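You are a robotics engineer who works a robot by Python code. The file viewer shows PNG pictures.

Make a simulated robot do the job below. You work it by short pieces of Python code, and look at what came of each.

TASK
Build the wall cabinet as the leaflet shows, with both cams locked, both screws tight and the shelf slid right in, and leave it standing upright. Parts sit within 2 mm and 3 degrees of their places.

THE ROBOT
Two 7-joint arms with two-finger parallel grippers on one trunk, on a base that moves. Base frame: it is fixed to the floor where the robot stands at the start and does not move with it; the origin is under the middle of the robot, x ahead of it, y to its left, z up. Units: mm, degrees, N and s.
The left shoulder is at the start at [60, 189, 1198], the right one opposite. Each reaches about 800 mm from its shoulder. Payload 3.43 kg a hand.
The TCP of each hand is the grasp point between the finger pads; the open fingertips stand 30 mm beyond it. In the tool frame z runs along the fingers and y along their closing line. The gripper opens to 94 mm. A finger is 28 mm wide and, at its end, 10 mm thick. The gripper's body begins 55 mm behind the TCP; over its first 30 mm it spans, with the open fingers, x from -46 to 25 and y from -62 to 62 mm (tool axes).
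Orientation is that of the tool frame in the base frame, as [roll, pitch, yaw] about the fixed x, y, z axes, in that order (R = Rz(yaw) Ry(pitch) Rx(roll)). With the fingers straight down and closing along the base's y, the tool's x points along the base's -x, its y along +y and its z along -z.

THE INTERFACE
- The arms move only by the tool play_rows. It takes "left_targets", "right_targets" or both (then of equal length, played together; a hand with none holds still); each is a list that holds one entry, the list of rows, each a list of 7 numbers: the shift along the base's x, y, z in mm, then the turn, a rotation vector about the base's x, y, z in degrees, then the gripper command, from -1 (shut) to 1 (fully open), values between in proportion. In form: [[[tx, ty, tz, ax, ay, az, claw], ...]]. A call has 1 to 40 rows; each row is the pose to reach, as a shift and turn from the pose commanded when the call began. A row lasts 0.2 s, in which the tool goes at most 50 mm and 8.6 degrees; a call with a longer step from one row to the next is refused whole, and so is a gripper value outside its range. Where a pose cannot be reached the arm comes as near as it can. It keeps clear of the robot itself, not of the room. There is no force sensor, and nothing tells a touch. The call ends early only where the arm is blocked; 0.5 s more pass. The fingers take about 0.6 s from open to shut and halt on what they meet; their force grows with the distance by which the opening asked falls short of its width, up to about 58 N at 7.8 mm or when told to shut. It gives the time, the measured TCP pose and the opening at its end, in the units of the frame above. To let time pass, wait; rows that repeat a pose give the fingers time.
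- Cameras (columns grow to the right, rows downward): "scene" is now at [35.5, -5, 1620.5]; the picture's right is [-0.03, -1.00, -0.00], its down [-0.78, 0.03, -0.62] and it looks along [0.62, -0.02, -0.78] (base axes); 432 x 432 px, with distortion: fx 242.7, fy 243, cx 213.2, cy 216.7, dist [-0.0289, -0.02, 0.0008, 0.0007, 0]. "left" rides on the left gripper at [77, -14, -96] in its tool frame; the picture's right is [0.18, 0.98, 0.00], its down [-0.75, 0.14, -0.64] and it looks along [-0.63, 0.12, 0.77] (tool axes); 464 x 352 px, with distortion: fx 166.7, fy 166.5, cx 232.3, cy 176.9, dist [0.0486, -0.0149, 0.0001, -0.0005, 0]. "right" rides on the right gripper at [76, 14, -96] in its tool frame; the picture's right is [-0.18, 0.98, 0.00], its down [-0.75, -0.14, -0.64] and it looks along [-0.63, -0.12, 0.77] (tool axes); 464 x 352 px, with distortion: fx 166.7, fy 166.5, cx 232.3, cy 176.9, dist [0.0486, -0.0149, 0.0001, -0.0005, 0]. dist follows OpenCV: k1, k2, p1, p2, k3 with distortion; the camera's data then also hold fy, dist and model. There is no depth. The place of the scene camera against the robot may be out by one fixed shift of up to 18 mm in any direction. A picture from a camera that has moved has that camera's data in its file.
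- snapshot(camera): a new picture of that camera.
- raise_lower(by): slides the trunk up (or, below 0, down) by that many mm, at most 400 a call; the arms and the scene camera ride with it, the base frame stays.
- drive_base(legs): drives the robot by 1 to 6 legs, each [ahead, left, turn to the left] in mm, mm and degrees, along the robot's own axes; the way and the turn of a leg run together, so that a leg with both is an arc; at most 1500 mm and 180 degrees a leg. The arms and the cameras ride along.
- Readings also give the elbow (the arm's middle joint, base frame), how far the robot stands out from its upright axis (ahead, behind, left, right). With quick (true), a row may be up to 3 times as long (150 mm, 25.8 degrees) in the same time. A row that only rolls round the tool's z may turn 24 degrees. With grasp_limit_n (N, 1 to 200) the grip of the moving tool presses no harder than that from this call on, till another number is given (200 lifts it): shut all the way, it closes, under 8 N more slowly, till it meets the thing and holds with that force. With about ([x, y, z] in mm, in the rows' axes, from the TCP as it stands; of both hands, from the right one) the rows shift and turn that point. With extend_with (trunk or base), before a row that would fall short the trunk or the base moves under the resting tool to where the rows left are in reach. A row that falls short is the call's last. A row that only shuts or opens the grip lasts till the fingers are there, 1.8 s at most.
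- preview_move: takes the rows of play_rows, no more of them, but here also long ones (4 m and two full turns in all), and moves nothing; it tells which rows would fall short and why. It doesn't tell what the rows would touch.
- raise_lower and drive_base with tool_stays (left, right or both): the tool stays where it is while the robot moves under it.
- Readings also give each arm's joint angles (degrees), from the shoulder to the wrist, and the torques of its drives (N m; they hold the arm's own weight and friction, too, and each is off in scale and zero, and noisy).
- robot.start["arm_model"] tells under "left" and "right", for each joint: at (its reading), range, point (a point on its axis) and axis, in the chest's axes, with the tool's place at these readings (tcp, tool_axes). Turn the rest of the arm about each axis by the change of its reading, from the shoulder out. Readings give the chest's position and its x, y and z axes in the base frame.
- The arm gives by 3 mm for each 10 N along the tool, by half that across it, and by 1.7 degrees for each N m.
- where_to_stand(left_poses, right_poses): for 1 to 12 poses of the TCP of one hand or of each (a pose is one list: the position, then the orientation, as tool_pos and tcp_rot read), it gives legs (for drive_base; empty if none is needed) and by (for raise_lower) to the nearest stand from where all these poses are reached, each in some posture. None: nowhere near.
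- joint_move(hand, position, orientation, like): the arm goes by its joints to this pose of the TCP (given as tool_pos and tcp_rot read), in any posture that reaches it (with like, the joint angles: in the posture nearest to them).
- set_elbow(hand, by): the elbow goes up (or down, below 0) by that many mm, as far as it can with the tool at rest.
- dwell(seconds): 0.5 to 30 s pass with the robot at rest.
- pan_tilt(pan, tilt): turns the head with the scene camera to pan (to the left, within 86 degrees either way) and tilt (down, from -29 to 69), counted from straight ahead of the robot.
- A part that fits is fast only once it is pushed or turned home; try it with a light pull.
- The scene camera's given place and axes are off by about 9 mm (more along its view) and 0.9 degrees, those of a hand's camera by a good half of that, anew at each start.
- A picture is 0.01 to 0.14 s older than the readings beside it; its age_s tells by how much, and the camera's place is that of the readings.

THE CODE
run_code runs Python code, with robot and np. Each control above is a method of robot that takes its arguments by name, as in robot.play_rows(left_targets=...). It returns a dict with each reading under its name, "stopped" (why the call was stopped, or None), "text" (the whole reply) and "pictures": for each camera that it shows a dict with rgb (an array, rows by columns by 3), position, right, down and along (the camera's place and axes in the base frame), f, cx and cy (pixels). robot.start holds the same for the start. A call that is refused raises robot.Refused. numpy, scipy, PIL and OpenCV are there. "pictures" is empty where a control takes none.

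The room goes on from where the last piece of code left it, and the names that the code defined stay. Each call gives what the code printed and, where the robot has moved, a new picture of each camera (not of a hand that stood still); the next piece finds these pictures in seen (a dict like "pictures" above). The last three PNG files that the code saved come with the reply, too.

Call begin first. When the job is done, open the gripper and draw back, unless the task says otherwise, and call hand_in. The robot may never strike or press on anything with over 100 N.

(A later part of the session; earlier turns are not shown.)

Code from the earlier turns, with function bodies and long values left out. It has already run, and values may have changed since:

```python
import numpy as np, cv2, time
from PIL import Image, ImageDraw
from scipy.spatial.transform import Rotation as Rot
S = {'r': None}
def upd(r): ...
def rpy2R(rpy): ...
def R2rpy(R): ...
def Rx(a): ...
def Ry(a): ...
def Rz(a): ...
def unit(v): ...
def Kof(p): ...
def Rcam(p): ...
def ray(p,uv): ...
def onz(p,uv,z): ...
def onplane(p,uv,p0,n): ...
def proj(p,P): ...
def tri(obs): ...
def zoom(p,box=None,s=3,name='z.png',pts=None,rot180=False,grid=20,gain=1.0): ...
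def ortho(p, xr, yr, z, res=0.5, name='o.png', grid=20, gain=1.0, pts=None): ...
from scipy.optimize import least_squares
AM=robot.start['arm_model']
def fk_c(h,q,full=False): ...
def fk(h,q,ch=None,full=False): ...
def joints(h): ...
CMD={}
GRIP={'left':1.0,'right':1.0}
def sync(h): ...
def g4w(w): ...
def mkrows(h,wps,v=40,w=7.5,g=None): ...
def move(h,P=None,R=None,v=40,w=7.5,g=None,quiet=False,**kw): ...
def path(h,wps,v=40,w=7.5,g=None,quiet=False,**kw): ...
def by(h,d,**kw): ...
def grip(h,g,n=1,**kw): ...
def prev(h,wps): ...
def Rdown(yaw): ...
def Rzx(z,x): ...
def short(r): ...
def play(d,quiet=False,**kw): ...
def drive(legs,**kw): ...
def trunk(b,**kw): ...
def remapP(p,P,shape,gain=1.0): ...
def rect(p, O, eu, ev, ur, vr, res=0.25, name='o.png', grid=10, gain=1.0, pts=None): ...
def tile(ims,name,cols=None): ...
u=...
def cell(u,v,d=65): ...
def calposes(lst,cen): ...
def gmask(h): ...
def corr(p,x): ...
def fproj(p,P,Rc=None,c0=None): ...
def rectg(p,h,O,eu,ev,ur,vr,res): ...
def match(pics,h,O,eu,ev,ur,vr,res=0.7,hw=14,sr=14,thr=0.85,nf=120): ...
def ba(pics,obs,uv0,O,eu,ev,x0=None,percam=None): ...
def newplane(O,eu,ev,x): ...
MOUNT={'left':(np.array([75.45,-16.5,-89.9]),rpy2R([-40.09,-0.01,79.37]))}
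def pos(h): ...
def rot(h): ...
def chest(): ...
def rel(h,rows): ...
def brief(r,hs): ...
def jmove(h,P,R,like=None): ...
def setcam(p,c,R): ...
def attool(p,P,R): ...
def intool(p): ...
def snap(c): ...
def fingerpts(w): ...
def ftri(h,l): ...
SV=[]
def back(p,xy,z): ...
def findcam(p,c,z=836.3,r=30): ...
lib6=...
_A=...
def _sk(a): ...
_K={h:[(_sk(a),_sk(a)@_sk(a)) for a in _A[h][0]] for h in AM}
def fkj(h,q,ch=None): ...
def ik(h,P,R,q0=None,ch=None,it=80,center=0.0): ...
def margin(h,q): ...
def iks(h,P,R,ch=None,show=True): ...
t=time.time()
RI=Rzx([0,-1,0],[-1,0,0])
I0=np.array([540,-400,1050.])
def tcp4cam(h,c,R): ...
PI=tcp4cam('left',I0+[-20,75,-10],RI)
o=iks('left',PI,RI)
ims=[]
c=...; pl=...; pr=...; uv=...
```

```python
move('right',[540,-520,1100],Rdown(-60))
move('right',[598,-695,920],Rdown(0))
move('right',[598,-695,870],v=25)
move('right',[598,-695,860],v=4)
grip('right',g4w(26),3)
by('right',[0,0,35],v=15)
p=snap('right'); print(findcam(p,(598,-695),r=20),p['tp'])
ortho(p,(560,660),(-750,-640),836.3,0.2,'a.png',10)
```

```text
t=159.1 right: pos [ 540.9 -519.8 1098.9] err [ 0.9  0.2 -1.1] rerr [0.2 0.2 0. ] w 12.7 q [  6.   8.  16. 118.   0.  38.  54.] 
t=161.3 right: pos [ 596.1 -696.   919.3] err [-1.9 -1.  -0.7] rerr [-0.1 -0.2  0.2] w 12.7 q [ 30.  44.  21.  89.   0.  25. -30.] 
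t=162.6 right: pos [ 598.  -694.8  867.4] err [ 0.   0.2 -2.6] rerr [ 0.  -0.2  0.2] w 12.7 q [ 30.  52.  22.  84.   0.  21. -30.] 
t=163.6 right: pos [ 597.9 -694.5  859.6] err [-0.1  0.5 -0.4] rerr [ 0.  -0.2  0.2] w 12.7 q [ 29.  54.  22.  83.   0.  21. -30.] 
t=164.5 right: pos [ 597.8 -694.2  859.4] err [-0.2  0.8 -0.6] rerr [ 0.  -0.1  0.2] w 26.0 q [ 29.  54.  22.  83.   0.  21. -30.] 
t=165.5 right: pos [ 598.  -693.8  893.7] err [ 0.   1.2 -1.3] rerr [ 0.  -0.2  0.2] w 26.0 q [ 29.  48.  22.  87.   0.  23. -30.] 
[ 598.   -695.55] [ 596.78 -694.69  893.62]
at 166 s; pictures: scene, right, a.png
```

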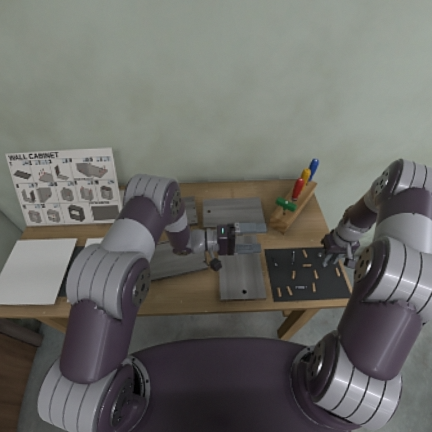

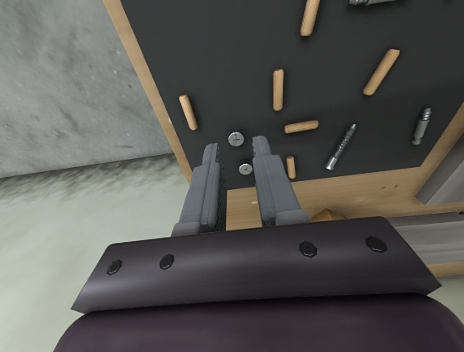

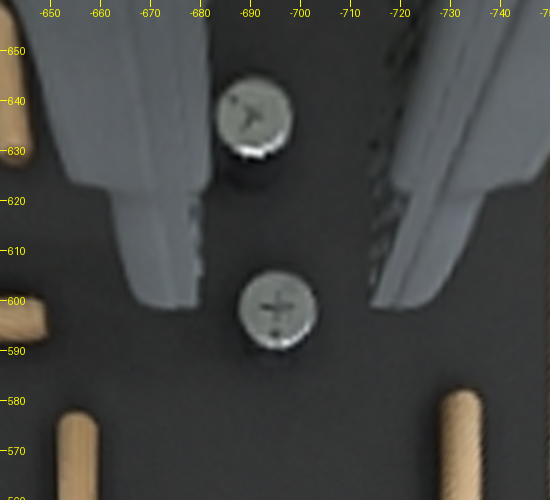

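```python
lib7 = r'''
from scipy.ndimage import map_coordinates, gaussian_filter
def samp(p,uv):
    if '_f' not in p: p['_f']=[gaussian_filter(p['rgb'][...,k].astype(float),0.4) for k in range(3)]
    return np.stack([map_coordinates(c,[uv[...,1],uv[...,0]],order=3,mode='nearest') for c in p['_f']],-1)
def edges(p,P,T,sr=3.0,mask=None,thr=4.0):
    # for 3D points P with tangents T: strongest colour edge along the picture normal
    uv=fproj(p,P); t=fproj(p,P+T*0.1)-uv; t/=np.linalg.norm(t,axis=1)[:,None]+1e-12; n=np.c_[-t[:,1],t[:,0]]
    s=np.arange(-sr-0.75,sr+0.76,0.25); v=samp(p,uv[:,None,:]+s[None,:,None]*n[:,None,:])
    g=np.linalg.norm(v[:,4:]-v[:,:-4],axis=2); s=s[2:-2]
    k=np.argmax((g*(1-0.25*(s/sr)**2))[:,1:-1],1)+1; i=np.arange(len(k)); a,b,c=g[i,k-1],g[i,k],g[i,k+1]
    d=s[k]+0.25*np.clip((a-c)/(2*(a-2*b+c)-1e-9),-1,1)
    H,W=p['rgb'].shape[:2]; ok=(b>thr)&(b>=a)&(b>=c)&(uv[:,0]>3)&(uv[:,0]<W-4)&(uv[:,1]>3)&(uv[:,1]<H-4)&((P-p['position'])@Rcam(p)[:,2]>5)
    if mask is not None:
        ii=np.clip(np.round(uv).astype(int),0,[W-1,H-1]); ok&=mask[ii[:,1],ii[:,0]]>0
    return uv+d[:,None]*n,n,ok,b
def circ(c,r,eu=(1,0,0),ev=(0,1,0),n=24):
    a=np.arange(n)*2*np.pi/n; eu=np.array(eu,float);ev=np.array(ev,float)
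    return np.array(c,float)+r*(np.outer(np.cos(a),eu)+np.outer(np.sin(a),ev)), np.outer(-np.sin(a),eu)+np.outer(np.cos(a),ev)
def seg(A,B,step=5):
    A=np.array(A,float);B=np.array(B,float); n=max(2,int(np.linalg.norm(B-A)/step)); f=(np.arange(n)+.5)/n
    return A+f[:,None]*(B-A), np.tile(unit(B-A),(n,1))
def cat(l): return np.concatenate([a for a,b in l]),np.concatenate([b for a,b in l])
def hole(p,c,r,eu=(1,0,0),ev=(0,1,0),srs=(4,2.5,1.5)):
    c=np.array(c,float); eu=np.array(eu,float);ev=np.array(ev,float); nn=np.cross(eu,ev); rr=r
    for sr in srs:
        P,T=circ(c,rr,eu,ev,32); uv,n,ok,b=edges(p,P,T,sr)
        if ok.sum()<10: return None,None,None
        Q=onplane(p,uv[ok],c,nn)-c; q=np.c_[Q@eu,Q@ev]
        s=least_squares(lambda x:np.r_[np.linalg.norm(q-x[:2],axis=1)-x[2],(x[2]-r)*1.0],[0,0,rr],loss='soft_l1',f_scale=0.2)
        c=c+s.x[0]*eu+s.x[1]*ev; rr=s.x[2]
    return c,rr,float(np.median(np.abs(s.fun)))
def hmask(p):
    if p['h']=='scene': return None
    m=np.full((352,464),255,np.uint8); q=intool(p); w=p['w']
    for s in(-1,1):
        for z0,z1,t in ((8,31,12),(-58,10,24)):
            pts=np.array([[x,s*(w/2+d),z] for x in(-16,16) for d in(-1,t) for z in(z0,z1)],float)
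            cv2.fillConvexPoly(m,cv2.convexHull(np.round(fproj(q,pts)).astype(np.int32)),0)
    L=[(60,290),(100,222),(378,240),(420,310),(464,340),(464,352),(20,352)] if p['h']=='left' else [(410,225),(385,212),(105,240),(60,310),(40,352),(464,352),(464,290)]
    cv2.fillPoly(m,[np.array(L,np.int32)],0); m[240:]=0
    return cv2.erode(m,np.ones((3,3),np.uint8))
def fitpose(pics,model,P0,R0,sig=(1e3,)*6,srs=(5,3,1.5,1.5),thr=4.0,show=None,s=2,masks=None):
    # model: function(cam position in part frame)->(points,tangents), or a fixed pair; sig: prior sigma (x,y,z mm; rx,ry,rz deg, world axes)
    x=np.zeros(6); sig=np.array(sig,float); P0=np.array(P0,float)
    def pose(x): return P0+x[:3],Rot.from_rotvec(np.radians(x[3:])).as_matrix()@R0
    MK=masks or [hmask(p) for p in pics]
    for sr in srs:
        P,R=pose(x); D=[]
        for p,mk in zip(pics,MK):
            M,T=model(R.T@(p['position']-P)) if callable(model) else model
            uv,n,ok,b=edges(p,M@R.T+P,T@R.T,sr,mk,thr); D.append((p,M[ok],uv[ok],n[ok],Rcam(p)))
        def f(x):
            P,R=pose(x)
            return np.concatenate([((fproj(p,M@R.T+P,Rc)-uv)*n).sum(1) for p,M,uv,n,Rc in D])
        w=np.ones(len(f(x)))
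        for it in range(5):
            r=f(x); J=np.array([(f(x+np.eye(6)[k]*1e-3)-r)/1e-3 for k in range(6)]).T
            sc=max(0.3,sr/4); w=1/(1+(r/sc)**2) if it else np.ones(len(r)); A=(J.T*w)@J/0.5**2+np.diag(1/sig**2)
            x=x-np.linalg.solve(A,(J.T*w)@r/0.5**2+x/sig**2)
    r=f(x); P,R=pose(x); info=dict(n=len(r),inl=int((np.abs(r)<0.5).sum()),med=round(float(np.median(np.abs(r))),2),sd=np.round(np.sqrt(np.diag(np.linalg.inv(A))),2))
    if show:
        ims=[]
        for p,M,uv,n,Rc in D:
            if len(M)==0: continue
            u=fproj(p,M@R.T+P); lo=u.min(0)-8; hi=u.max(0)+8; ims.append(dots(p,(lo[0],lo[1],hi[0],hi[1]),s,u))
        tile(ims,show)
    return P,R,info
def dots(p,box,s,u,gain=1.0,name=None,col=(255,0,0)):
    I=zoom(p,box,s,None,gain=gain); d=ImageDraw.Draw(I); x0=max(int(box[0]),0);y0=max(int(box[1]),0)
    for a,b in np.array(u).reshape(-1,2):
        X=(a-x0+.5)*s;Y=(b-y0+.5)*s; d.rectangle([X-.5,Y-.5,X+.5,Y+.5],fill=col)
    if name: I.save(name)
    return I
def boxedges(lo,hi,c,step=5,skip=()):
    lo=np.array(lo,float);hi=np.array(hi,float); out=[]
    vis=lambda a,s:(c[a]>hi[a]+3) if s else (c[a]<lo[a]-3)
    for k in range(3):
        i,j=[a for a in range(3) if a!=k]
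        for si in(0,1):
            for sj in(0,1):
                if (i,si) in skip or (j,sj) in skip: continue
                if vis(i,si) or vis(j,sj):
                    A=lo.copy();A[i]=(lo,hi)[si][i];A[j]=(lo,hi)[sj][j];B=A.copy();B[k]=hi[k]; out.append(seg(A,B,step))
    return out
'''
open('lib7.py','w').write(lib7); exec(lib7)
HB={'L1':(581,-16.5,4),'L2':(625.5,-8,2.5),'L3':(670,0.5,4),'R1':(629.3,-267.5,4),'R2':(673.6,-259,2.5),'R3':(718,-250.4,4)}
for k,(a,b,r) in HB.items():
    o=[]
    for p in SV[:3]:
        uv=proj(p,[[a,b,836]])[0]
        if not(8<uv[0]<456 and 8<uv[1]<240) or hmask(p)[int(uv[1]),int(uv[0])]==0: continue
        c,rr,e=hole(p,[a,b,836],r)
        if c is not None: o.append((p,proj(p,c)[0])); print(k,c,round(rr,2),round(e,2))
    if len(o)>1: print('   tri',tri(o)[0])
```

```text
L1 [580.01 -18.45 836.  ] 4.24 0.14
L1 [581.13 -16.52 836.  ] 4.0 0.06
   tri [581.7  -16.27 830.07]
L2 [624.13 -10.02 836.  ] 2.31 0.05
L2 [625.62  -7.65 836.  ] 2.4 0.07
L2 [624.52  -8.25 836.  ] 2.29 0.05
   tri [625.06  -8.31 835.2 ]
L3 [670.31   0.71 836.  ] 4.06 0.11
L3 [669.13   0.3  836.  ] 3.98 0.1
   tri [669.83   0.71 835.77]
R1 [ 630.54 -267.7   836.  ] 4.01 0.14
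R1 [ 629.55 -267.3   836.  ] 4.07 0.11
   tri [ 629.96 -267.26  836.31]
R2 [ 675.07 -259.23  836.  ] 2.34 0.16
R2 [ 673.77 -258.86  836.  ] 2.01 0.06
   tri [ 674.38 -258.9   836.09]
R3 [ 717.28 -251.08  836.  ] 3.46 0.12
R3 [ 719.62 -250.46  836.  ] 3.7 0.14
R3 [ 718.03 -249.96  836.  ] 4.01 0.04
   tri [ 718.73 -250.69  835.41]
at 166 s; pictures: none, as the robot has not moved
```

```python
def Xc(phi): return Rz(phi)[:,0]
C0=np.array([654.6,-132.6,852]); ph0=-78.9; C1=np.array([612,-135,852.])
c,C=chest(); print(c)
for dz in (0,-80):
  for cc,ph in ((C0,ph0),(C1,-40),(C1,0)):
    for h,s in (('left',-1),('right',1)):
        print(dz,ph,h,cc+s*149*Xc(ph)); iks(h,cc+s*149*Xc(ph),Rdown(ph),(c+[0,0,dz],C))
```

```text
[ 174.67 -299.36 1206.1 ]
0 -78.9 left [625.91  13.61 852.  ]
   [ 18.  52.  27.  82.   0.  19. -96.] margin 36 zmin 987
   [ 18.  67.  -3. 101.   0.  16. -96.] margin 23 zmin 987
0 -78.9 right [ 683.29 -278.81  852.  ]
   [-25.  68.  14.  63.  -0.  36. 104.] margin 19 zmin 987
0 -40 left [497.86 -39.22 852.  ]
   [ 15.  35.  46. 103.  -0.  -3. -55.] margin 44 zmin 987
   [ 15.  29.  55.  96. -27.  -0. -28.] margin 40 zmin 987
   [  15.   29.   55.   96.   71.    0. -126.] margin 40 zmin 987
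   [ 15.  29.  55.  96. -58.  -0.   3.] margin 40 zmin 987
   [  15.   29.   55.   96. -104.   -0.   49.] margin 40 zmin 987
   [  15.   29.   55.   96.   45.    0. -100.] margin 40 zmin 987
   [ 15.  29.  55.  96. 149.   0. 157.] margin 15 zmin 987
0 -40 right [ 726.14 -230.78  852.  ]
   [-28.  86.  -1.  42.  -0.  53.  67.] margin 2 zmin 987
0 0 left [ 463. -135.  852.]
   [ -6.  33.  48. 110.   0. -11.   6.] margin 37 zmin 987
   [ -6.  13.  76.  90.  44.  -0. -37.] margin 19 zmin 987
   [  -6.   13.   76.   90.  119.   -0. -113.] margin 19 zmin 987
   [  -6.   13.   76.   90. -113.    0.  120.] margin 19 zmin 987
   [ -6.  13.  76.  90.  80.  -0. -74.] margin 19 zmin 987
   [ -6.  13.  76.  90. -70.   0.  76.] margin 19 zmin 987
   [ -6.  13.  77.  90. -27.   0.  34.] margin 18 zmin 987
0 0 right [ 761. -135.  852.]
   none
-80 -78.9 left [625.91  13.61 852.  ]
   [ 18.  40.  24.  90.   0.  26. -96.] margin 29 zmin 987
   [ 18.  54.  -3. 106.   0.  23. -96.] margin 23 zmin 987
-80 -78.9 right [ 683.29 -278.81  852.  ]
   [-25.  56.  12.  70.  -0.  41. 104.] margin 14 zmin 987
-80 -40 left [497.86 -39.22 852.  ]
   [ 15.  21.  39. 114.   0.   5. -55.] margin 33 zmin 987
   [  15.   35.   16.  128. -127.   -0.   72.] margin 19 zmin 987
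   [ 15.  35.  16. 128.  41.   0. -96.] margin 19 zmin 987
   [  15.   35.   16.  128.   71.    0. -125.] margin 19 zmin 987
   [ 15.  35.  16. 128. -61.  -0.   6.] margin 19 zmin 987
   [ 15.  35.  16. 128. -27.  -0. -28.] margin 19 zmin 987
   [ 15.  35.  16. 129. 149.   0. 157.] margin 15 zmin 987
-80 -40 right [ 726.14 -230.78  852.  ]
   [-28.  79. -12.  59.  -0.  54.  68.] margin 1 zmin 987
-80 0 left [ 463. -135.  852.]
   [ -6.  14.  46. 119. -25.   0.  31.] margin 28 zmin 987
   [ -6.  14.  46. 119. -68.   0.  74.] margin 28 zmin 987
   [  -6.   14.   46.  119.  124.   -0. -117.] margin 28 zmin 987
   [ -6.  14.  46. 119. -96.   0. 102.] margin 28 zmin 987
   [ -6.  14.  46. 119.  81.  -0. -74.] margin 28 zmin 987
   [ -6.  14.  46. 119.  31.  -0. -25.] margin 28 zmin 987
   [ -6.  15.  45. 120.   1.  -1.   5.] margin 27 zmin 987
-80 0 right [ 761. -135.  852.]
   none
at 166 s; pictures: none, as the robot has not moved
```

```python
def Yc(phi): return Rz(phi)[:,1]
move('right',[560,-560,1000],Rdown(11),g=g4w(80))
move('left',[595,-250,1040],g=g4w(80))
PL=C0+96*Yc(ph0); PR=C0-96*Yc(ph0); print(PL,PR)
jmove('left',[650,-90,1000],Rdown(ph0+90),[0,40,25,90,0,30,0])
move('left',PL+[0,0,60])
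print(prev('right',[(PR+[0,0,60],None)]))
```

```text
t=167.0 right: pos [ 558.6 -560.   998.4] err [-1.4 -0.  -1.6] rerr [-0.2 -0.  -0.1] w 80.0 q [ 12.  21.  25. 111.  -0.  23. -23.] 
t=168.3 left: pos [ 595.2 -248.3 1039. ] err [ 0.2  1.7 -1. ] rerr [-0.2  0.1  0.2] w 79.8 q [  10.   55.   22.   95. -100.  -92.   98.] 
[ 748.8  -114.12  852.  ] [ 560.4  -151.08  852.  ]
t=171.1 left: pos [649.4 -91.3 999.3] err [-0.6 -1.3 -0.7] rerr [ 0.1  0.1 -0.2] w 79.8 q [ 3. 33. 19. 93. -0. 34.  9.] 
t=173.0 left: pos [ 749.7 -115.5  912.9] err [ 0.9 -1.4  0.9] rerr [ 0.1  0.2 -0.2] w 79.8 q [-0. 63. 11. 62. -0. 44. 12.] 
every row is in reach
at 173 s; pictures: scene, right, left
```

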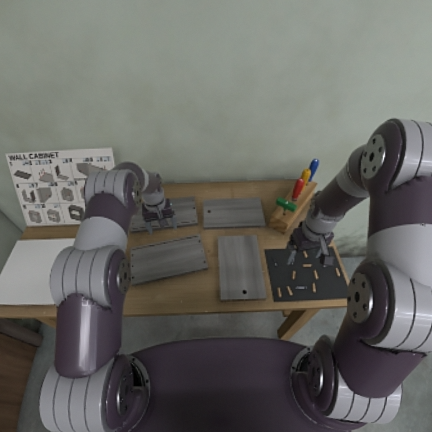

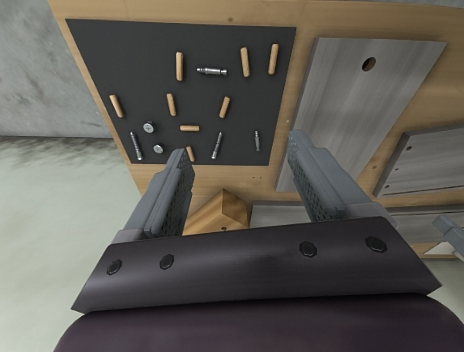

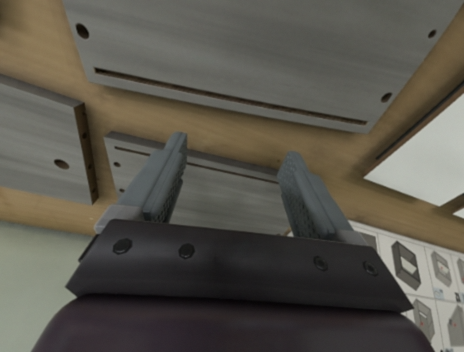

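```python
def move2(PL=None,RL=None,PR=None,RR=None,v=30,w=7.5,**kw):
    a=mkrows('left',[(PL,RL)],v,w); b=mkrows('right',[(PR,RR)],v,w); n=max(len(a),len(b))
    def lin(h,P,R):
        P0,R0=CMD[h]; P=P0 if P is None else np.array(P,float); R=R0 if R is None else R; rv=Rot.from_matrix(R@R0.T).as_rotvec()
        return [(P0+(P-P0)*k/n,Rot.from_rotvec(rv*k/n).as_matrix()@R0,GRIP[h]) for k in range(1,n+1)]
    return play({'left':lin('left',PL,RL),'right':lin('right',PR,RR)},**kw)
move('right',PR+[-20,0,70],Rdown(ph0+90))
move2(PL+[0,0,15],None,PR+[0,0,15],None,v=20)
move2(PL+[0,0,2],None,PR+[0,0,2],None,v=5)
```

```text
t=176.4 right: pos [ 541.4 -151.6  922.3] err [ 1.  -0.5  0.3] rerr [-0.1 -0.  -0.1] w 80.0 q [-48.  49.  19.  80.  -0.  32.  37.] 
t=178.1 left: pos [ 748.9 -115.4  867.7] err [ 0.1 -1.3  0.7] rerr [-0.   0.1 -0.2] w 79.8 q [-1. 69. 12. 58. -0. 41. 12.] right: pos [ 560.9 -153.   868.5] err [ 0.5 -1.9  1.5] rerr [-0.1 -0.  -0.1] w 80.0 q [-46.  59.  19.  71.  -0.  31.  35.] 
t=179.1 left: pos [ 749.6 -114.9  853.2] err [ 0.8 -0.8 -0.8] rerr [-0.   0.1 -0.2] w 79.8 q [-0. 71. 12. 57. -0. 40. 12.] right: pos [ 560.5 -152.8  853.1] err [ 0.1 -1.8 -0.9] rerr [-0.1 -0.  -0.1] w 80.0 q [-46.  62.  19.  70.  -0.  30.  35.]
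at 179 s; pictures: scene, right, left
```

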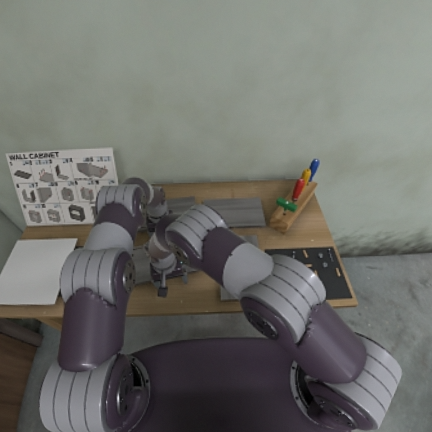

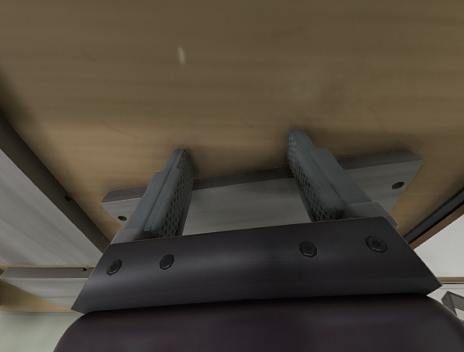

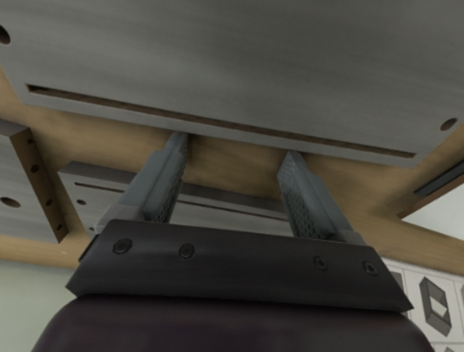

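```python
def clampmove(c0,p0,c1,p1,d,n):
    L=[];Rr=[]
    for k in range(1,n+1):
        c=c0+(c1-c0)*k/n; ph=p0+(p1-p0)*k/n
        L.append((c+d*Yc(ph),Rdown(ph+90),GRIP['left'])); Rr.append((c-d*Yc(ph),Rdown(ph+90),GRIP['right']))
    return play({'left':L,'right':Rr})
C0=np.array([654.6,-132.6,854]); C1=np.array([612,-135,854.])
move2(C0+87.7*Yc(ph0),None,C0-87.7*Yc(ph0),None,v=2)
clampmove(C0,ph0,C1,ph0+6,87.7,8)
clampmove(C1,ph0+6,C1,-40,87.7,12)
```

```text
t=180.6 left: pos [ 742.9 -115.7  855.1] err [2.3 0.  1.1] rerr [ 0.  -0.1 -0.1] w 79.8 q [-1. 69. 13. 59. -0. 39. 12.] right: pos [ 567.7 -149.5  853. ] err [-0.8 -0.1 -1. ] rerr [-0.2  0.1 -0.1] w 80.0 q [-45.  63.  18.  68.  -0.  32.  34.] 
t=182.6 left: pos [ 698.3 -107.3  854.9] err [2.5 1.9 0.9] rerr [-0.1 -0.3  0.1] w 79.8 q [ 0. 60. 20. 71. -0. 29. 17.] right: pos [ 528.6 -160.5  853.8] err [ 0.4  0.3 -0.2] rerr [-0.1  0.1  0.1] w 80.0 q [-48.  57.  22.  76.  -0.  24.  31.] 
t=185.4 left: pos [669.6 -66.7 853.8] err [ 1.3  1.1 -0.2] rerr [ 0.3 -0.3 -0.2] w 79.8 q [ 5. 56. 23. 77. -1. 24. 45.] right: pos [ 554.6 -203.6  851.7] err [-1.1 -1.4 -2.3] rerr [-0.2  0.3 -0.2] w 80.0 q [-42.  55.  24.  78.   0.  23.  -8.]
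at 185 s; pictures: scene, right, left
```

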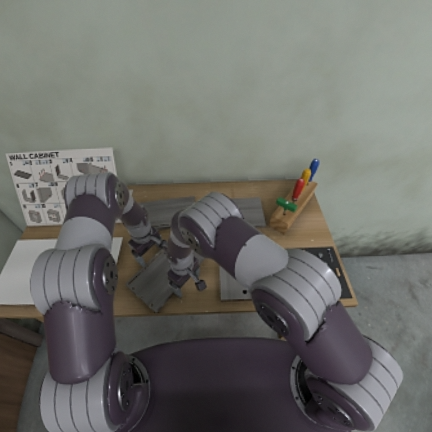

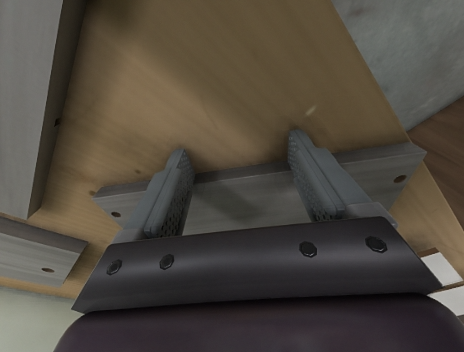

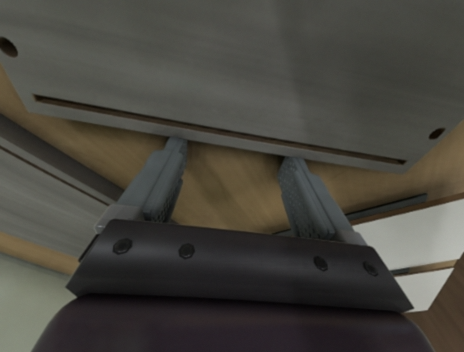

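```python
clampmove(C1,-40,C1,0,87.7,14)
move2(C1+97*Yc(0),None,C1-97*Yc(0),None,v=4)
move2(C1+105*Yc(0)+[0,0,70],None,C1-105*Yc(0)+[0,0,70],None,v=25)
move('left',[520,60,1000],Rdown(30))
move('right',[560,-150,930],Rdown(30))
def bottom_model(c):
    l=boxedges((-135,-75,-16),(135,75,0),c)
    for X in (-127,127):
        for Y,r in ((-50,4),(-5,2.4),(40,4)): l.append(circ((X,Y,0),r,n=12))
    return cat(l)
p=snap('right')
PB,RB,info=fitpose([p],bottom_model,[612,-135,836],Rz(0),(1e3,1e3,1,0.1,0.1,1e3),show='a.png'); print(PB,R2rpy(RB),info)
```

```text
t=188.6 left: pos [612.7 -45.4 854.3] err [0.7 1.9 0.3] rerr [ 0.5 -0.1 -0. ] w 79.8 q [ 9. 48. 30. 88. -2. 14. 82.] right: pos [ 612.3 -223.8  854.2] err [ 0.3 -1.1  0.2] rerr [-0.5  0.6 -0.1] w 80.0 q [-35.  60.  20.  70.  -0.  30. -55.] 
t=189.6 left: pos [611.7 -37.7 854. ] err [-0.3  0.3  0. ] rerr [ 0.2 -0.  -0.1] w 79.8 q [11. 48. 30. 87. -0. 15. 80.] right: pos [ 612.7 -231.8  853.3] err [ 0.7  0.2 -0.7] rerr [-0.2  0.4 -0. ] w 80.0 q [-34.  60.  21.  72.   0.  28. -56.] 
t=190.7 left: pos [612.3 -30.4 925.7] err [ 0.3 -0.4  1.7] rerr [ 0.1 -0.  -0.2] w 79.8 q [12. 37. 28. 94. -0. 21. 79.] right: pos [ 611.4 -240.   923. ] err [-0.6 -0.  -1. ] rerr [0.1 0.1 0. ] w 80.0 q [-33.  48.  21.  80.   0.  32. -57.] 
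t=192.9 left: pos [520.1  60.2 999.2] err [ 0.1  0.2 -0.8] rerr [-0.3 -0.1  0.1] w 79.8 q [ 31.  19.  28. 110.   0.  23.  -1.] 
t=195.1 right: pos [ 559.8 -149.6  929.1] err [-0.2  0.4 -0.9] rerr [0.2 0.1 0. ] w 80.0 q [-46.  50.  19.  75.   0.  36.  15.] 
[ 612.06 -134.98  837.57] [-0.02 -0.08 -0.12] {'n': 151, 'inl': 144, 'med': 0.12, 'sd': array([0.06, 0.1 , 0.16, 0.09, 0.06, 0.05])}
at 195 s; pictures: scene, right, left, a.png
```

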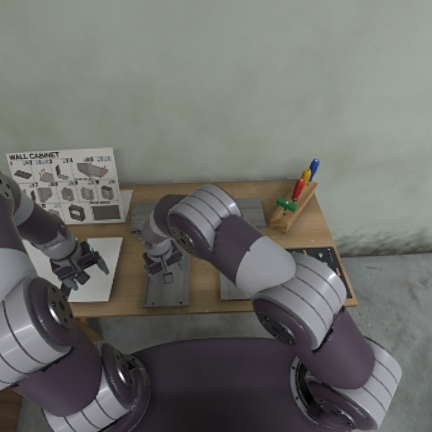

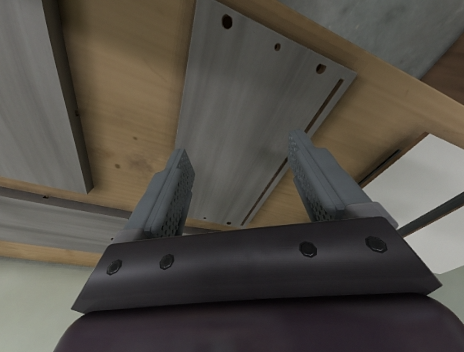

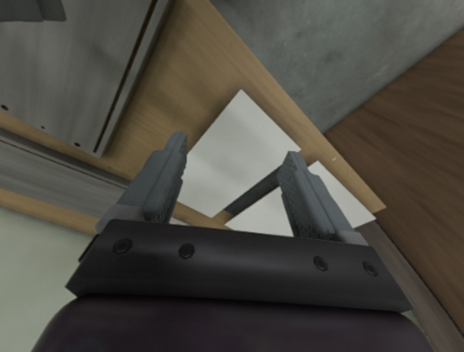

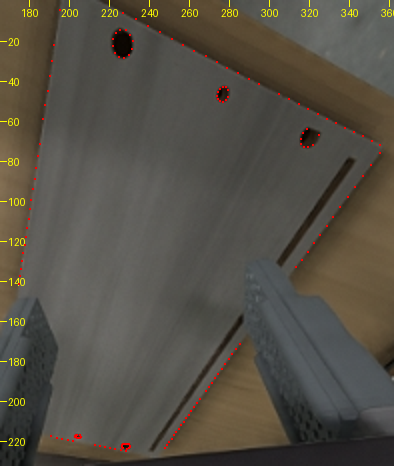

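```python
lib8 = r'''
def finddowel(p,c,z=828.3,r=28):
    res=0.2; im=np.array(ortho(p,(c[0]-r,c[0]+r),(c[1]-r,c[1]+r),z,res,None,0)).astype(float)
    s=im[...,0]-im[...,2]; th=0.4*np.percentile(s,97); m=(s>th).astype(np.uint8)
    n,l,st,ce=cv2.connectedComponentsWithStats(m)
    k=[i for i in range(1,n) if 150<st[i,4]*res*res<360]
    k=min(k,key=lambda i:np.linalg.norm(ce[i]-r/res)); v,u=np.nonzero(l==k)
    Q=np.c_[c[0]+r-v*res,c[1]+r-u*res]; m0=Q.mean(0); w,V=np.linalg.eigh(np.cov(Q.T)); a=V[:,1]*np.sign(V[0,1])
    return m0,float(np.degrees(np.arctan2(a[1],a[0]))),np.sqrt(12*w[::-1])
def meas(h):
    p=snap(h); return p['tp'],p['tR']
def settle(h,P,R=None,tol=0.6,n=2,v=5,axes=(1,1,1)):
    # correct the commanded pose until the measured one is at P
    for i in range(n):
        e=(np.array(P,float)-meas(h)[0])*np.array(axes)
        if np.linalg.norm(e)<tol: break
        by(h,e*0.8,v=v,quiet=True)
    return meas(h)[0]-P
def pickflat(c,yaw,off,z=854.7,w=22,f=30):
    R=Rdown(yaw); P=np.r_[c,z]+off*R[:,0]
    move('right',P+[0,0,16],R,g=g4w(w),v=20,quiet=True)
    e=settle('right',P+[0,0,16])
    by('right',[0,0,-16],v=5,quiet=True)
    grip('right',-1,grasp_limit_n=f)
    p=snap('right')
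    by('right',[0,0,40],v=15)
    return p
'''
open('lib8.py','w').write(lib8); exec(lib8)
path('right',[([540,-300,960],Rdown(10)),([530,-530,915],Rdown(0))],g=g4w(60))
p=snap('right')
for c in ((509.5,-511),(513,-547)): print(finddowel(p,c))
ortho(p,(470,600),(-640,-470),828.3,0.25,'a.png',10)
```

```text
t=197.5 right: pos [ 529.3 -530.1  912.9] err [-0.7 -0.1 -2.1] rerr [ 0.4 -0.  -0.1] w 60.2 q [  8.  29.  36. 108.   3.   6. -11.] 
(array([ 507.95, -513.27]), -0.4582933718383475, array([30.6 ,  8.08]))
(array([ 511.29, -548.64]), 11.810914753184274, array([30.43,  8.39]))
at 197 s; pictures: scene, right, a.png
```

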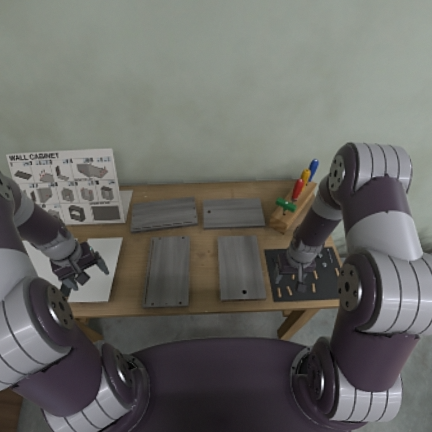

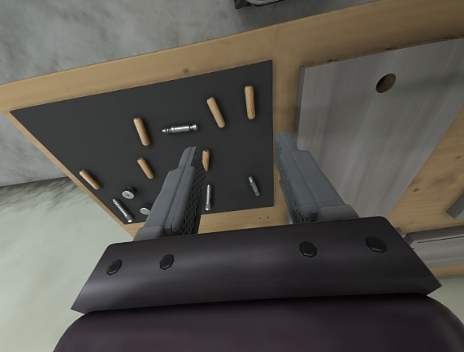

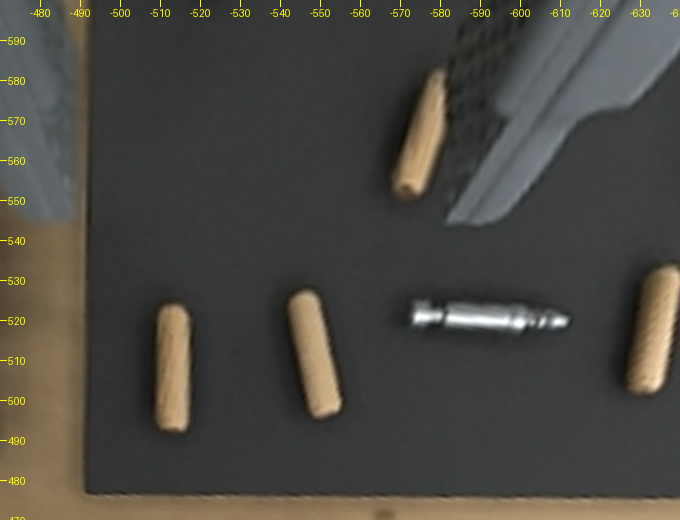

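```python
move2(CMD['left'][0]+[0,0,90],None,CMD['right'][0]+[0,0,90],None,v=40,quiet=True)
trunk(-90)
move('right',[500,-513,900],Rdown(0),g=g4w(50))
p=snap('right'); c,a,sz=finddowel(p,(508,-513)); print(c,a,sz)
p1=pickflat(c,a,16)
p2=snap('right')
tile([zoom(p1,(195,115,275,195),6,None),zoom(p2,(195,115,275,195),6,None)],'a.png'); print(p1['tp'])
```

```text
[197.6, -282.0, 1120.4] None []
t=200.6 left: pos [ 520.    58.9 1001.9] err [0. 0. 0.] rerr [0. 0. 0.] w 79.8 q [ 30.   8.  24. 110.   0.  39.  -0.] right: pos [ 529.6 -531.5  912. ] err [0. 0. 0.] rerr [0. 0. 0.] w 60.2 q [  9.  16.  28. 117.   0.  19.  -9.] 
t=202.7 right: pos [ 500.6 -514.2  898.7] err [ 0.6 -1.2 -1.3] rerr [-0.1 -0.1 -0.1] w 50.5 q [  6.  14.  32. 122.  -0.  12.  -6.] 
[ 509.44 -513.54] -0.6166288891992078 [31.34  8.13]
t=206.5 right: pos [ 493.5 -512.8  856.2] err [-1.6  0.5  0.1] rerr [ 0.  -0.  -0.1] w 6.4 q [  6.  21.  36. 119.   1.   5.  -7.] 
t=207.5 right: pos [ 492.9 -512.9  894.7] err [-2.2  0.3 -1.4] rerr [0.1 0.1 0. ] w 6.4 q [  6.  14.  32. 123.   0.  11.  -6.] 
[ 493.76 -513.79  855.32]
at 208 s; pictures: scene, right, a.png
```

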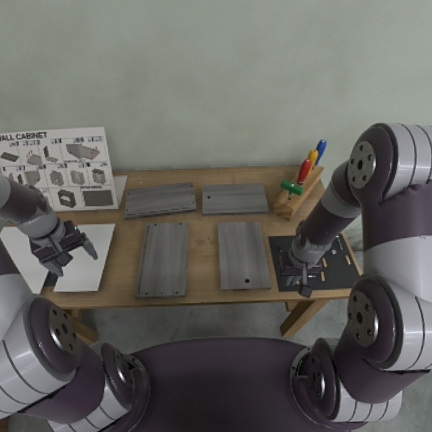

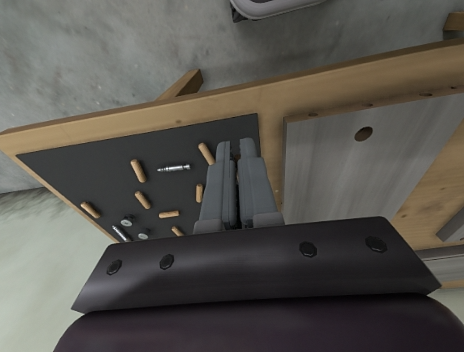

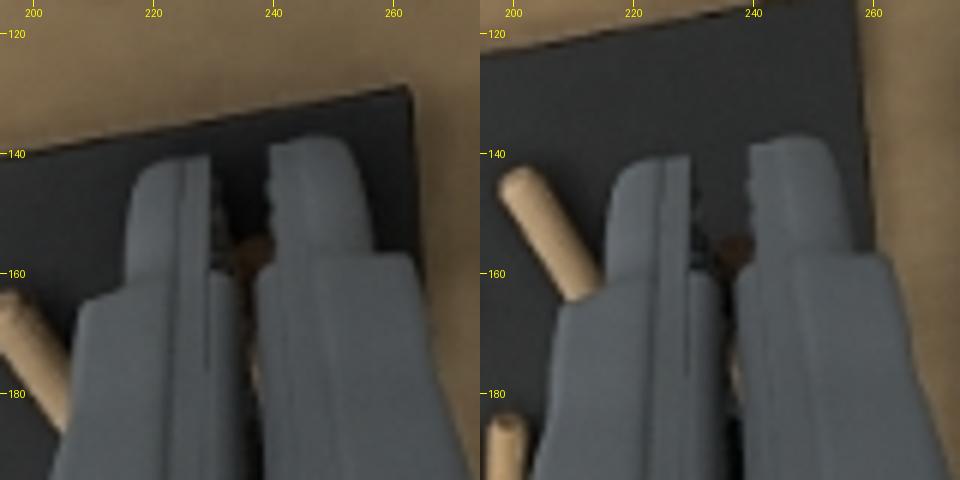

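```python
RH=Rzx([0.35,1,0],[0,0,-1]); Hc=np.array([560,-200,1000.]); PH=Hc-RH@[-16,0,27]
o=iks('right',PH,RH); YH=-np.degrees(np.arctan2(0.35,1)); print(YH); iks('left',Hc+[0,0,32],Rdown(YH))
move('right',[520,-480,1000],Rdown(0))
print(prev('right',[(PH,RH)]))
```

```text
[-15.  35.  41. 110. -56. -93.  -5.] margin 22 zmin 984
-19.290046219188735
   [-16.  12.  11. 113.  -0.  44.  -3.] margin 11 zmin 1021
t=208.7 right: pos [ 518.4 -481.7  997.5] err [-1.6 -1.7 -2.5] rerr [ 0.   0.1 -0.2] w 6.4 q [ -1.   4.  20. 122.   0.  34.   1.] 
right hand would fall short: row 2 (row 2: joint 2, 6 at its end (1 is at the shoulder); short by 71.0 mm and 32.0 degrees; another posture of the arm reaches the last pose; with extend_with the robot looks for a place from which the rows are in reach)
at 209 s; pictures: scene, right
```

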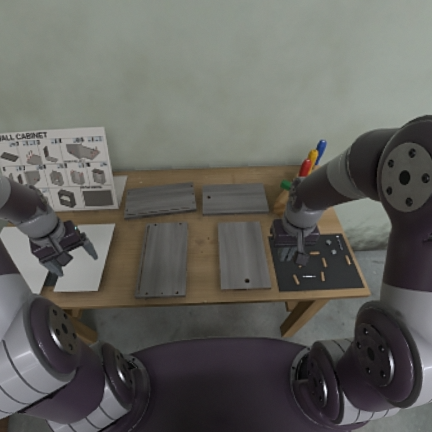

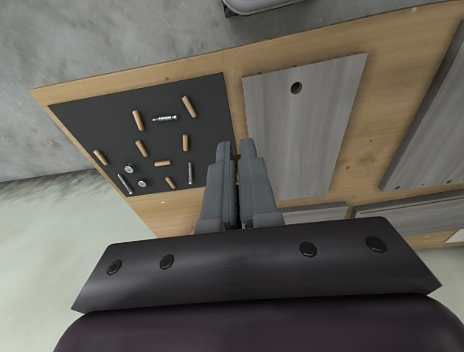

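```python
def handpts(h):
    s=1 if h=='right' else -1
    return np.array([[x,y,z] for x in(-14,14) for y in(-57,57) for z in (30,)]+[[x,y,z] for x in(-46,25) for y in(-62,62) for z in(-55,-85)]+[[x,14*s+y,z] for x in(60,105) for y in(-22,22) for z in(-80,-130)]+[[x,y,-135] for x in(-50,50) for y in(-50,50)],float)
def jsweep(h,q1,q0=None,extra=None):
    q0=joints(h) if q0 is None else q0; A=[]; H=handpts(h) if extra is None else np.r_[handpts(h),extra]
    for f in np.linspace(0,1,21):
        P,R,_,_=fkj(h,q0+(np.array(q1)-q0)*f); A.append(H@R.T+P)
    A=np.array(A); return A.reshape(-1,3).min(0).round(),A.reshape(-1,3).max(0).round()
q=ik('right',PH+[0,-60,40],RH,o[0])[0]; print(q,jsweep('right',q))
jmove('right',PH+[0,-60,40],RH,q)
move('right',PH,RH,v=25)
move('left',Hc+[0,0,32+30],Rdown(YH),g=g4w(30))
pl=snap('left'); pr=snap('right')
def cyl(c,a,r,L,cam,ch=0.8,ends=(1,1)):
    # silhouette lines and end rims of a cylinder seen from cam
    a=unit(a); c=np.array(c,float); d=cam-c; d=d-a*(a@d); D=np.linalg.norm(d); d/=D; s=np.cross(a,d); k=r/D; l=[]
    for sg in(-1,1):
        o=r*(k*d+sg*np.sqrt(1-k*k)*s); l.append(seg(c+o-a*(L/2-ch-.5),c+o+a*(L/2-ch-.5),1.5))
    for e,sg in zip(ends,(-1,1)):
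        if not e: continue
        P,T=circ(c+sg*a*L/2,r-ch,d,s,16); facing=(cam-(c+sg*a*L/2))@a*sg>0
        keep=((P-c)@d<-0.2*r) if facing else ((P-c)@d>0.2*r); l.append((P[keep],T[keep]))
    return cat(l)
cd=pr['tp']+pr['tR']@[-15.7,0,27]
u=fproj(pl,cyl(cd,pr['tR'][:,0],4,30,pl['position'])[0]); m=u.mean(0)
dots(pl,(m[0]-45,m[1]-45,m[0]+45,m[1]+45),7,u,1.3,'a.png')
```

```text
[ -1.77  26.68  39.25 116.78 -69.18 -91.06  -2.55] (array([ 412., -552.,  910.]), array([ 702., -238., 1133.]))
code52:11: UserWarning: Gimbal lock detected. Setting third angle to zero since it is not possible to uniquely determine all angles.
  jmove('right',PH+[0,-60,40],RH,q)
Traceback (most recent call last):
  File "code52", line 11, in <module>
    jmove('right',PH+[0,-60,40],RH,q)
    ~~~~~^^^^^^^^^^^^^^^^^^^^^^^^^^^^
Refused: it found no way there; nothing moved
at 209 s; pictures: scene
```

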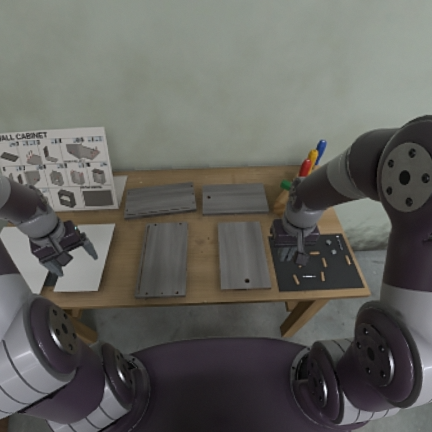

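```python
import warnings; warnings.filterwarnings('ignore')
def cyl(c,a,r,L,cam,ch=0.8,ends=(1,1)):
    a=unit(a); c=np.array(c,float); d=cam-c; d=d-a*(a@d); D=np.linalg.norm(d); d/=D; s=np.cross(a,d); k=r/D; l=[]
    for sg in(-1,1):
        o=r*(k*d+sg*np.sqrt(1-k*k)*s); l.append(seg(c+o-a*(L/2-ch-.5),c+o+a*(L/2-ch-.5),1.5))
    for e,sg in zip(ends,(-1,1)):
        if not e: continue
        P,T=circ(c+sg*a*L/2,r-ch,d,s,16); facing=(cam-(c+sg*a*L/2))@a*sg>0
        keep=((P-c)@d<-0.2*r) if facing else ((P-c)@d>0.2*r); l.append((P[keep],T[keep]))
    return cat(l)
Pm=np.array([620,-400,1020.]); Rm=Rz(20)@Ry(-65)@Rdown(0)
q=ik('right',Pm,Rm,[0,10,40,110,0,-50,0])[0]; print(q,jsweep('right',q))
jmove('right',Pm,Rm,q)
print(prev('right',[(PH,RH)]))
```

```text
[ -6.13  -0.4   45.38 125.36 -15.53 -55.72   2.91] (array([ 412., -542.,  943.]), array([ 671., -335., 1133.]))
t=210.7 right: pos [ 619.5 -399.6 1019.3] err [-0.5  0.4 -0.7] rerr [-0.1  0.3  0.2] w 6.4 q [ -6.   0.  42. 128. -15. -55.   3.] 
every row is in reach
at 211 s; pictures: scene, right
```

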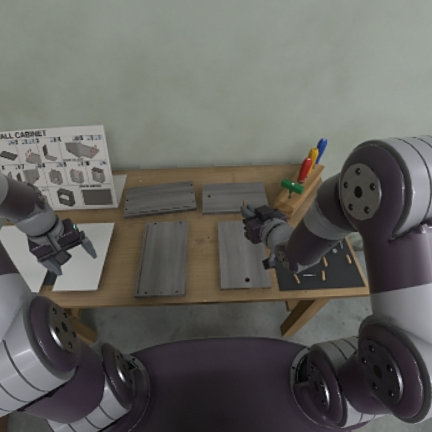

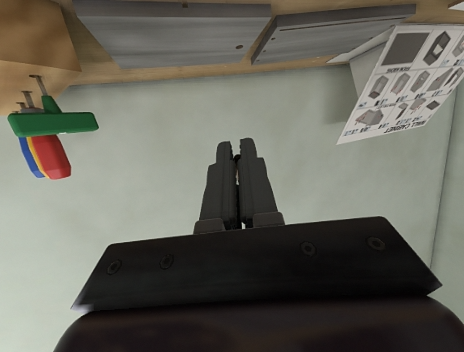

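```python
move('right',PH,RH)
move('left',Hc+[0,0,32+25],Rdown(YH),g=g4w(30))
pl=snap('left'); pr=snap('right')
cd=pr['tp']+pr['tR']@[-15.7,0,27]
u=fproj(pl,cyl(cd,pr['tR'][:,0],4,30,pl['position'])[0]); m=u.mean(0)
dots(pl,(m[0]-45,m[1]-45,m[0]+45,m[1]+45),7,u,1.3,'a.png')
```

```text
t=213.3 right: pos [ 552.  -225.4  983. ] err [ 0.9  0.1 -1. ] rerr [-0.2  0.  -0.2] w 6.4 q [-15.  24.  55. 102. -56. -90.  -1.] 
t=215.3 left: pos [ 559.8 -201.  1054.9] err [-0.2 -1.  -2.1] rerr [ 0.3  0.1 -0. ] w 30.2 q [-16.   6.  16. 108.  -0.  50.  -3.]
at 215 s; pictures: scene, right, left, a.png
```

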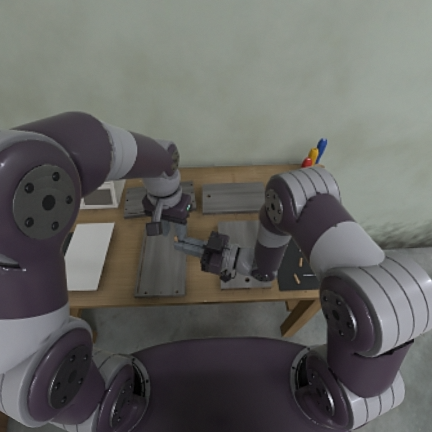

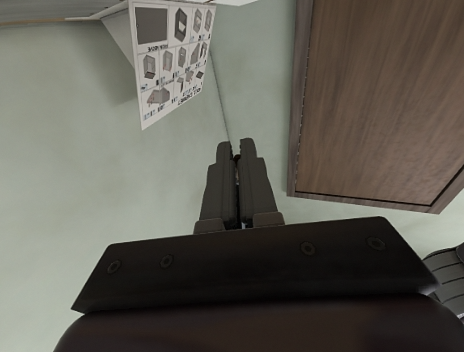

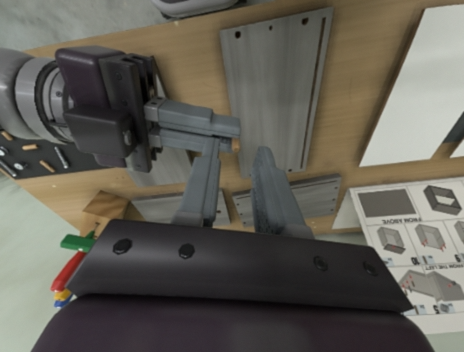

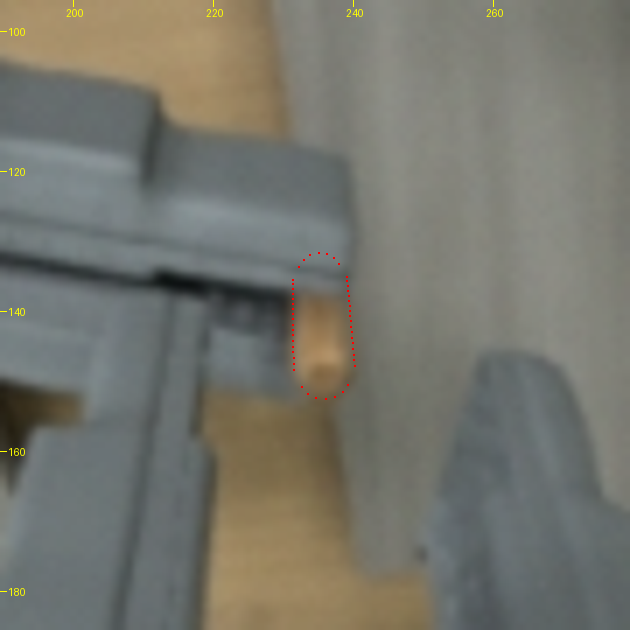

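```python
def handover(cd,up,R,f=45):
    P=cd+[0,0,up]
    move('left',P+[0,0,12],R,v=10,quiet=True); e=settle('left',P+[0,0,12]); by('left',[0,0,-12],v=4,quiet=True)
    print('left-target',meas('left')[0]-P)
    grip('left',-1,grasp_limit_n=f)
    grip('right',g4w(24),2,quiet=True)
    by('right',-CMD['right'][1][:,2]*40,v=15,quiet=True)
    print('left w',S['r']['left_grip_width'])
handover(cd,32,Rdown(YH))
pl=snap('left'); zoom(pl,(200,105,280,185),6,'a.png',gain=1.3)
```

```text
left-target [ 0.4   1.76 -0.15]
t=220.0 left: pos [ 560.7 -199.8 1030.7] err [-0.8 -0.3 -2.3] rerr [-0.2 -0.2 -0.3] w 6.0 q [-15.   7.  18. 108.   0.  46.  -4.] 
left w 6.0
at 222 s; pictures: scene, right, left, a.png
```

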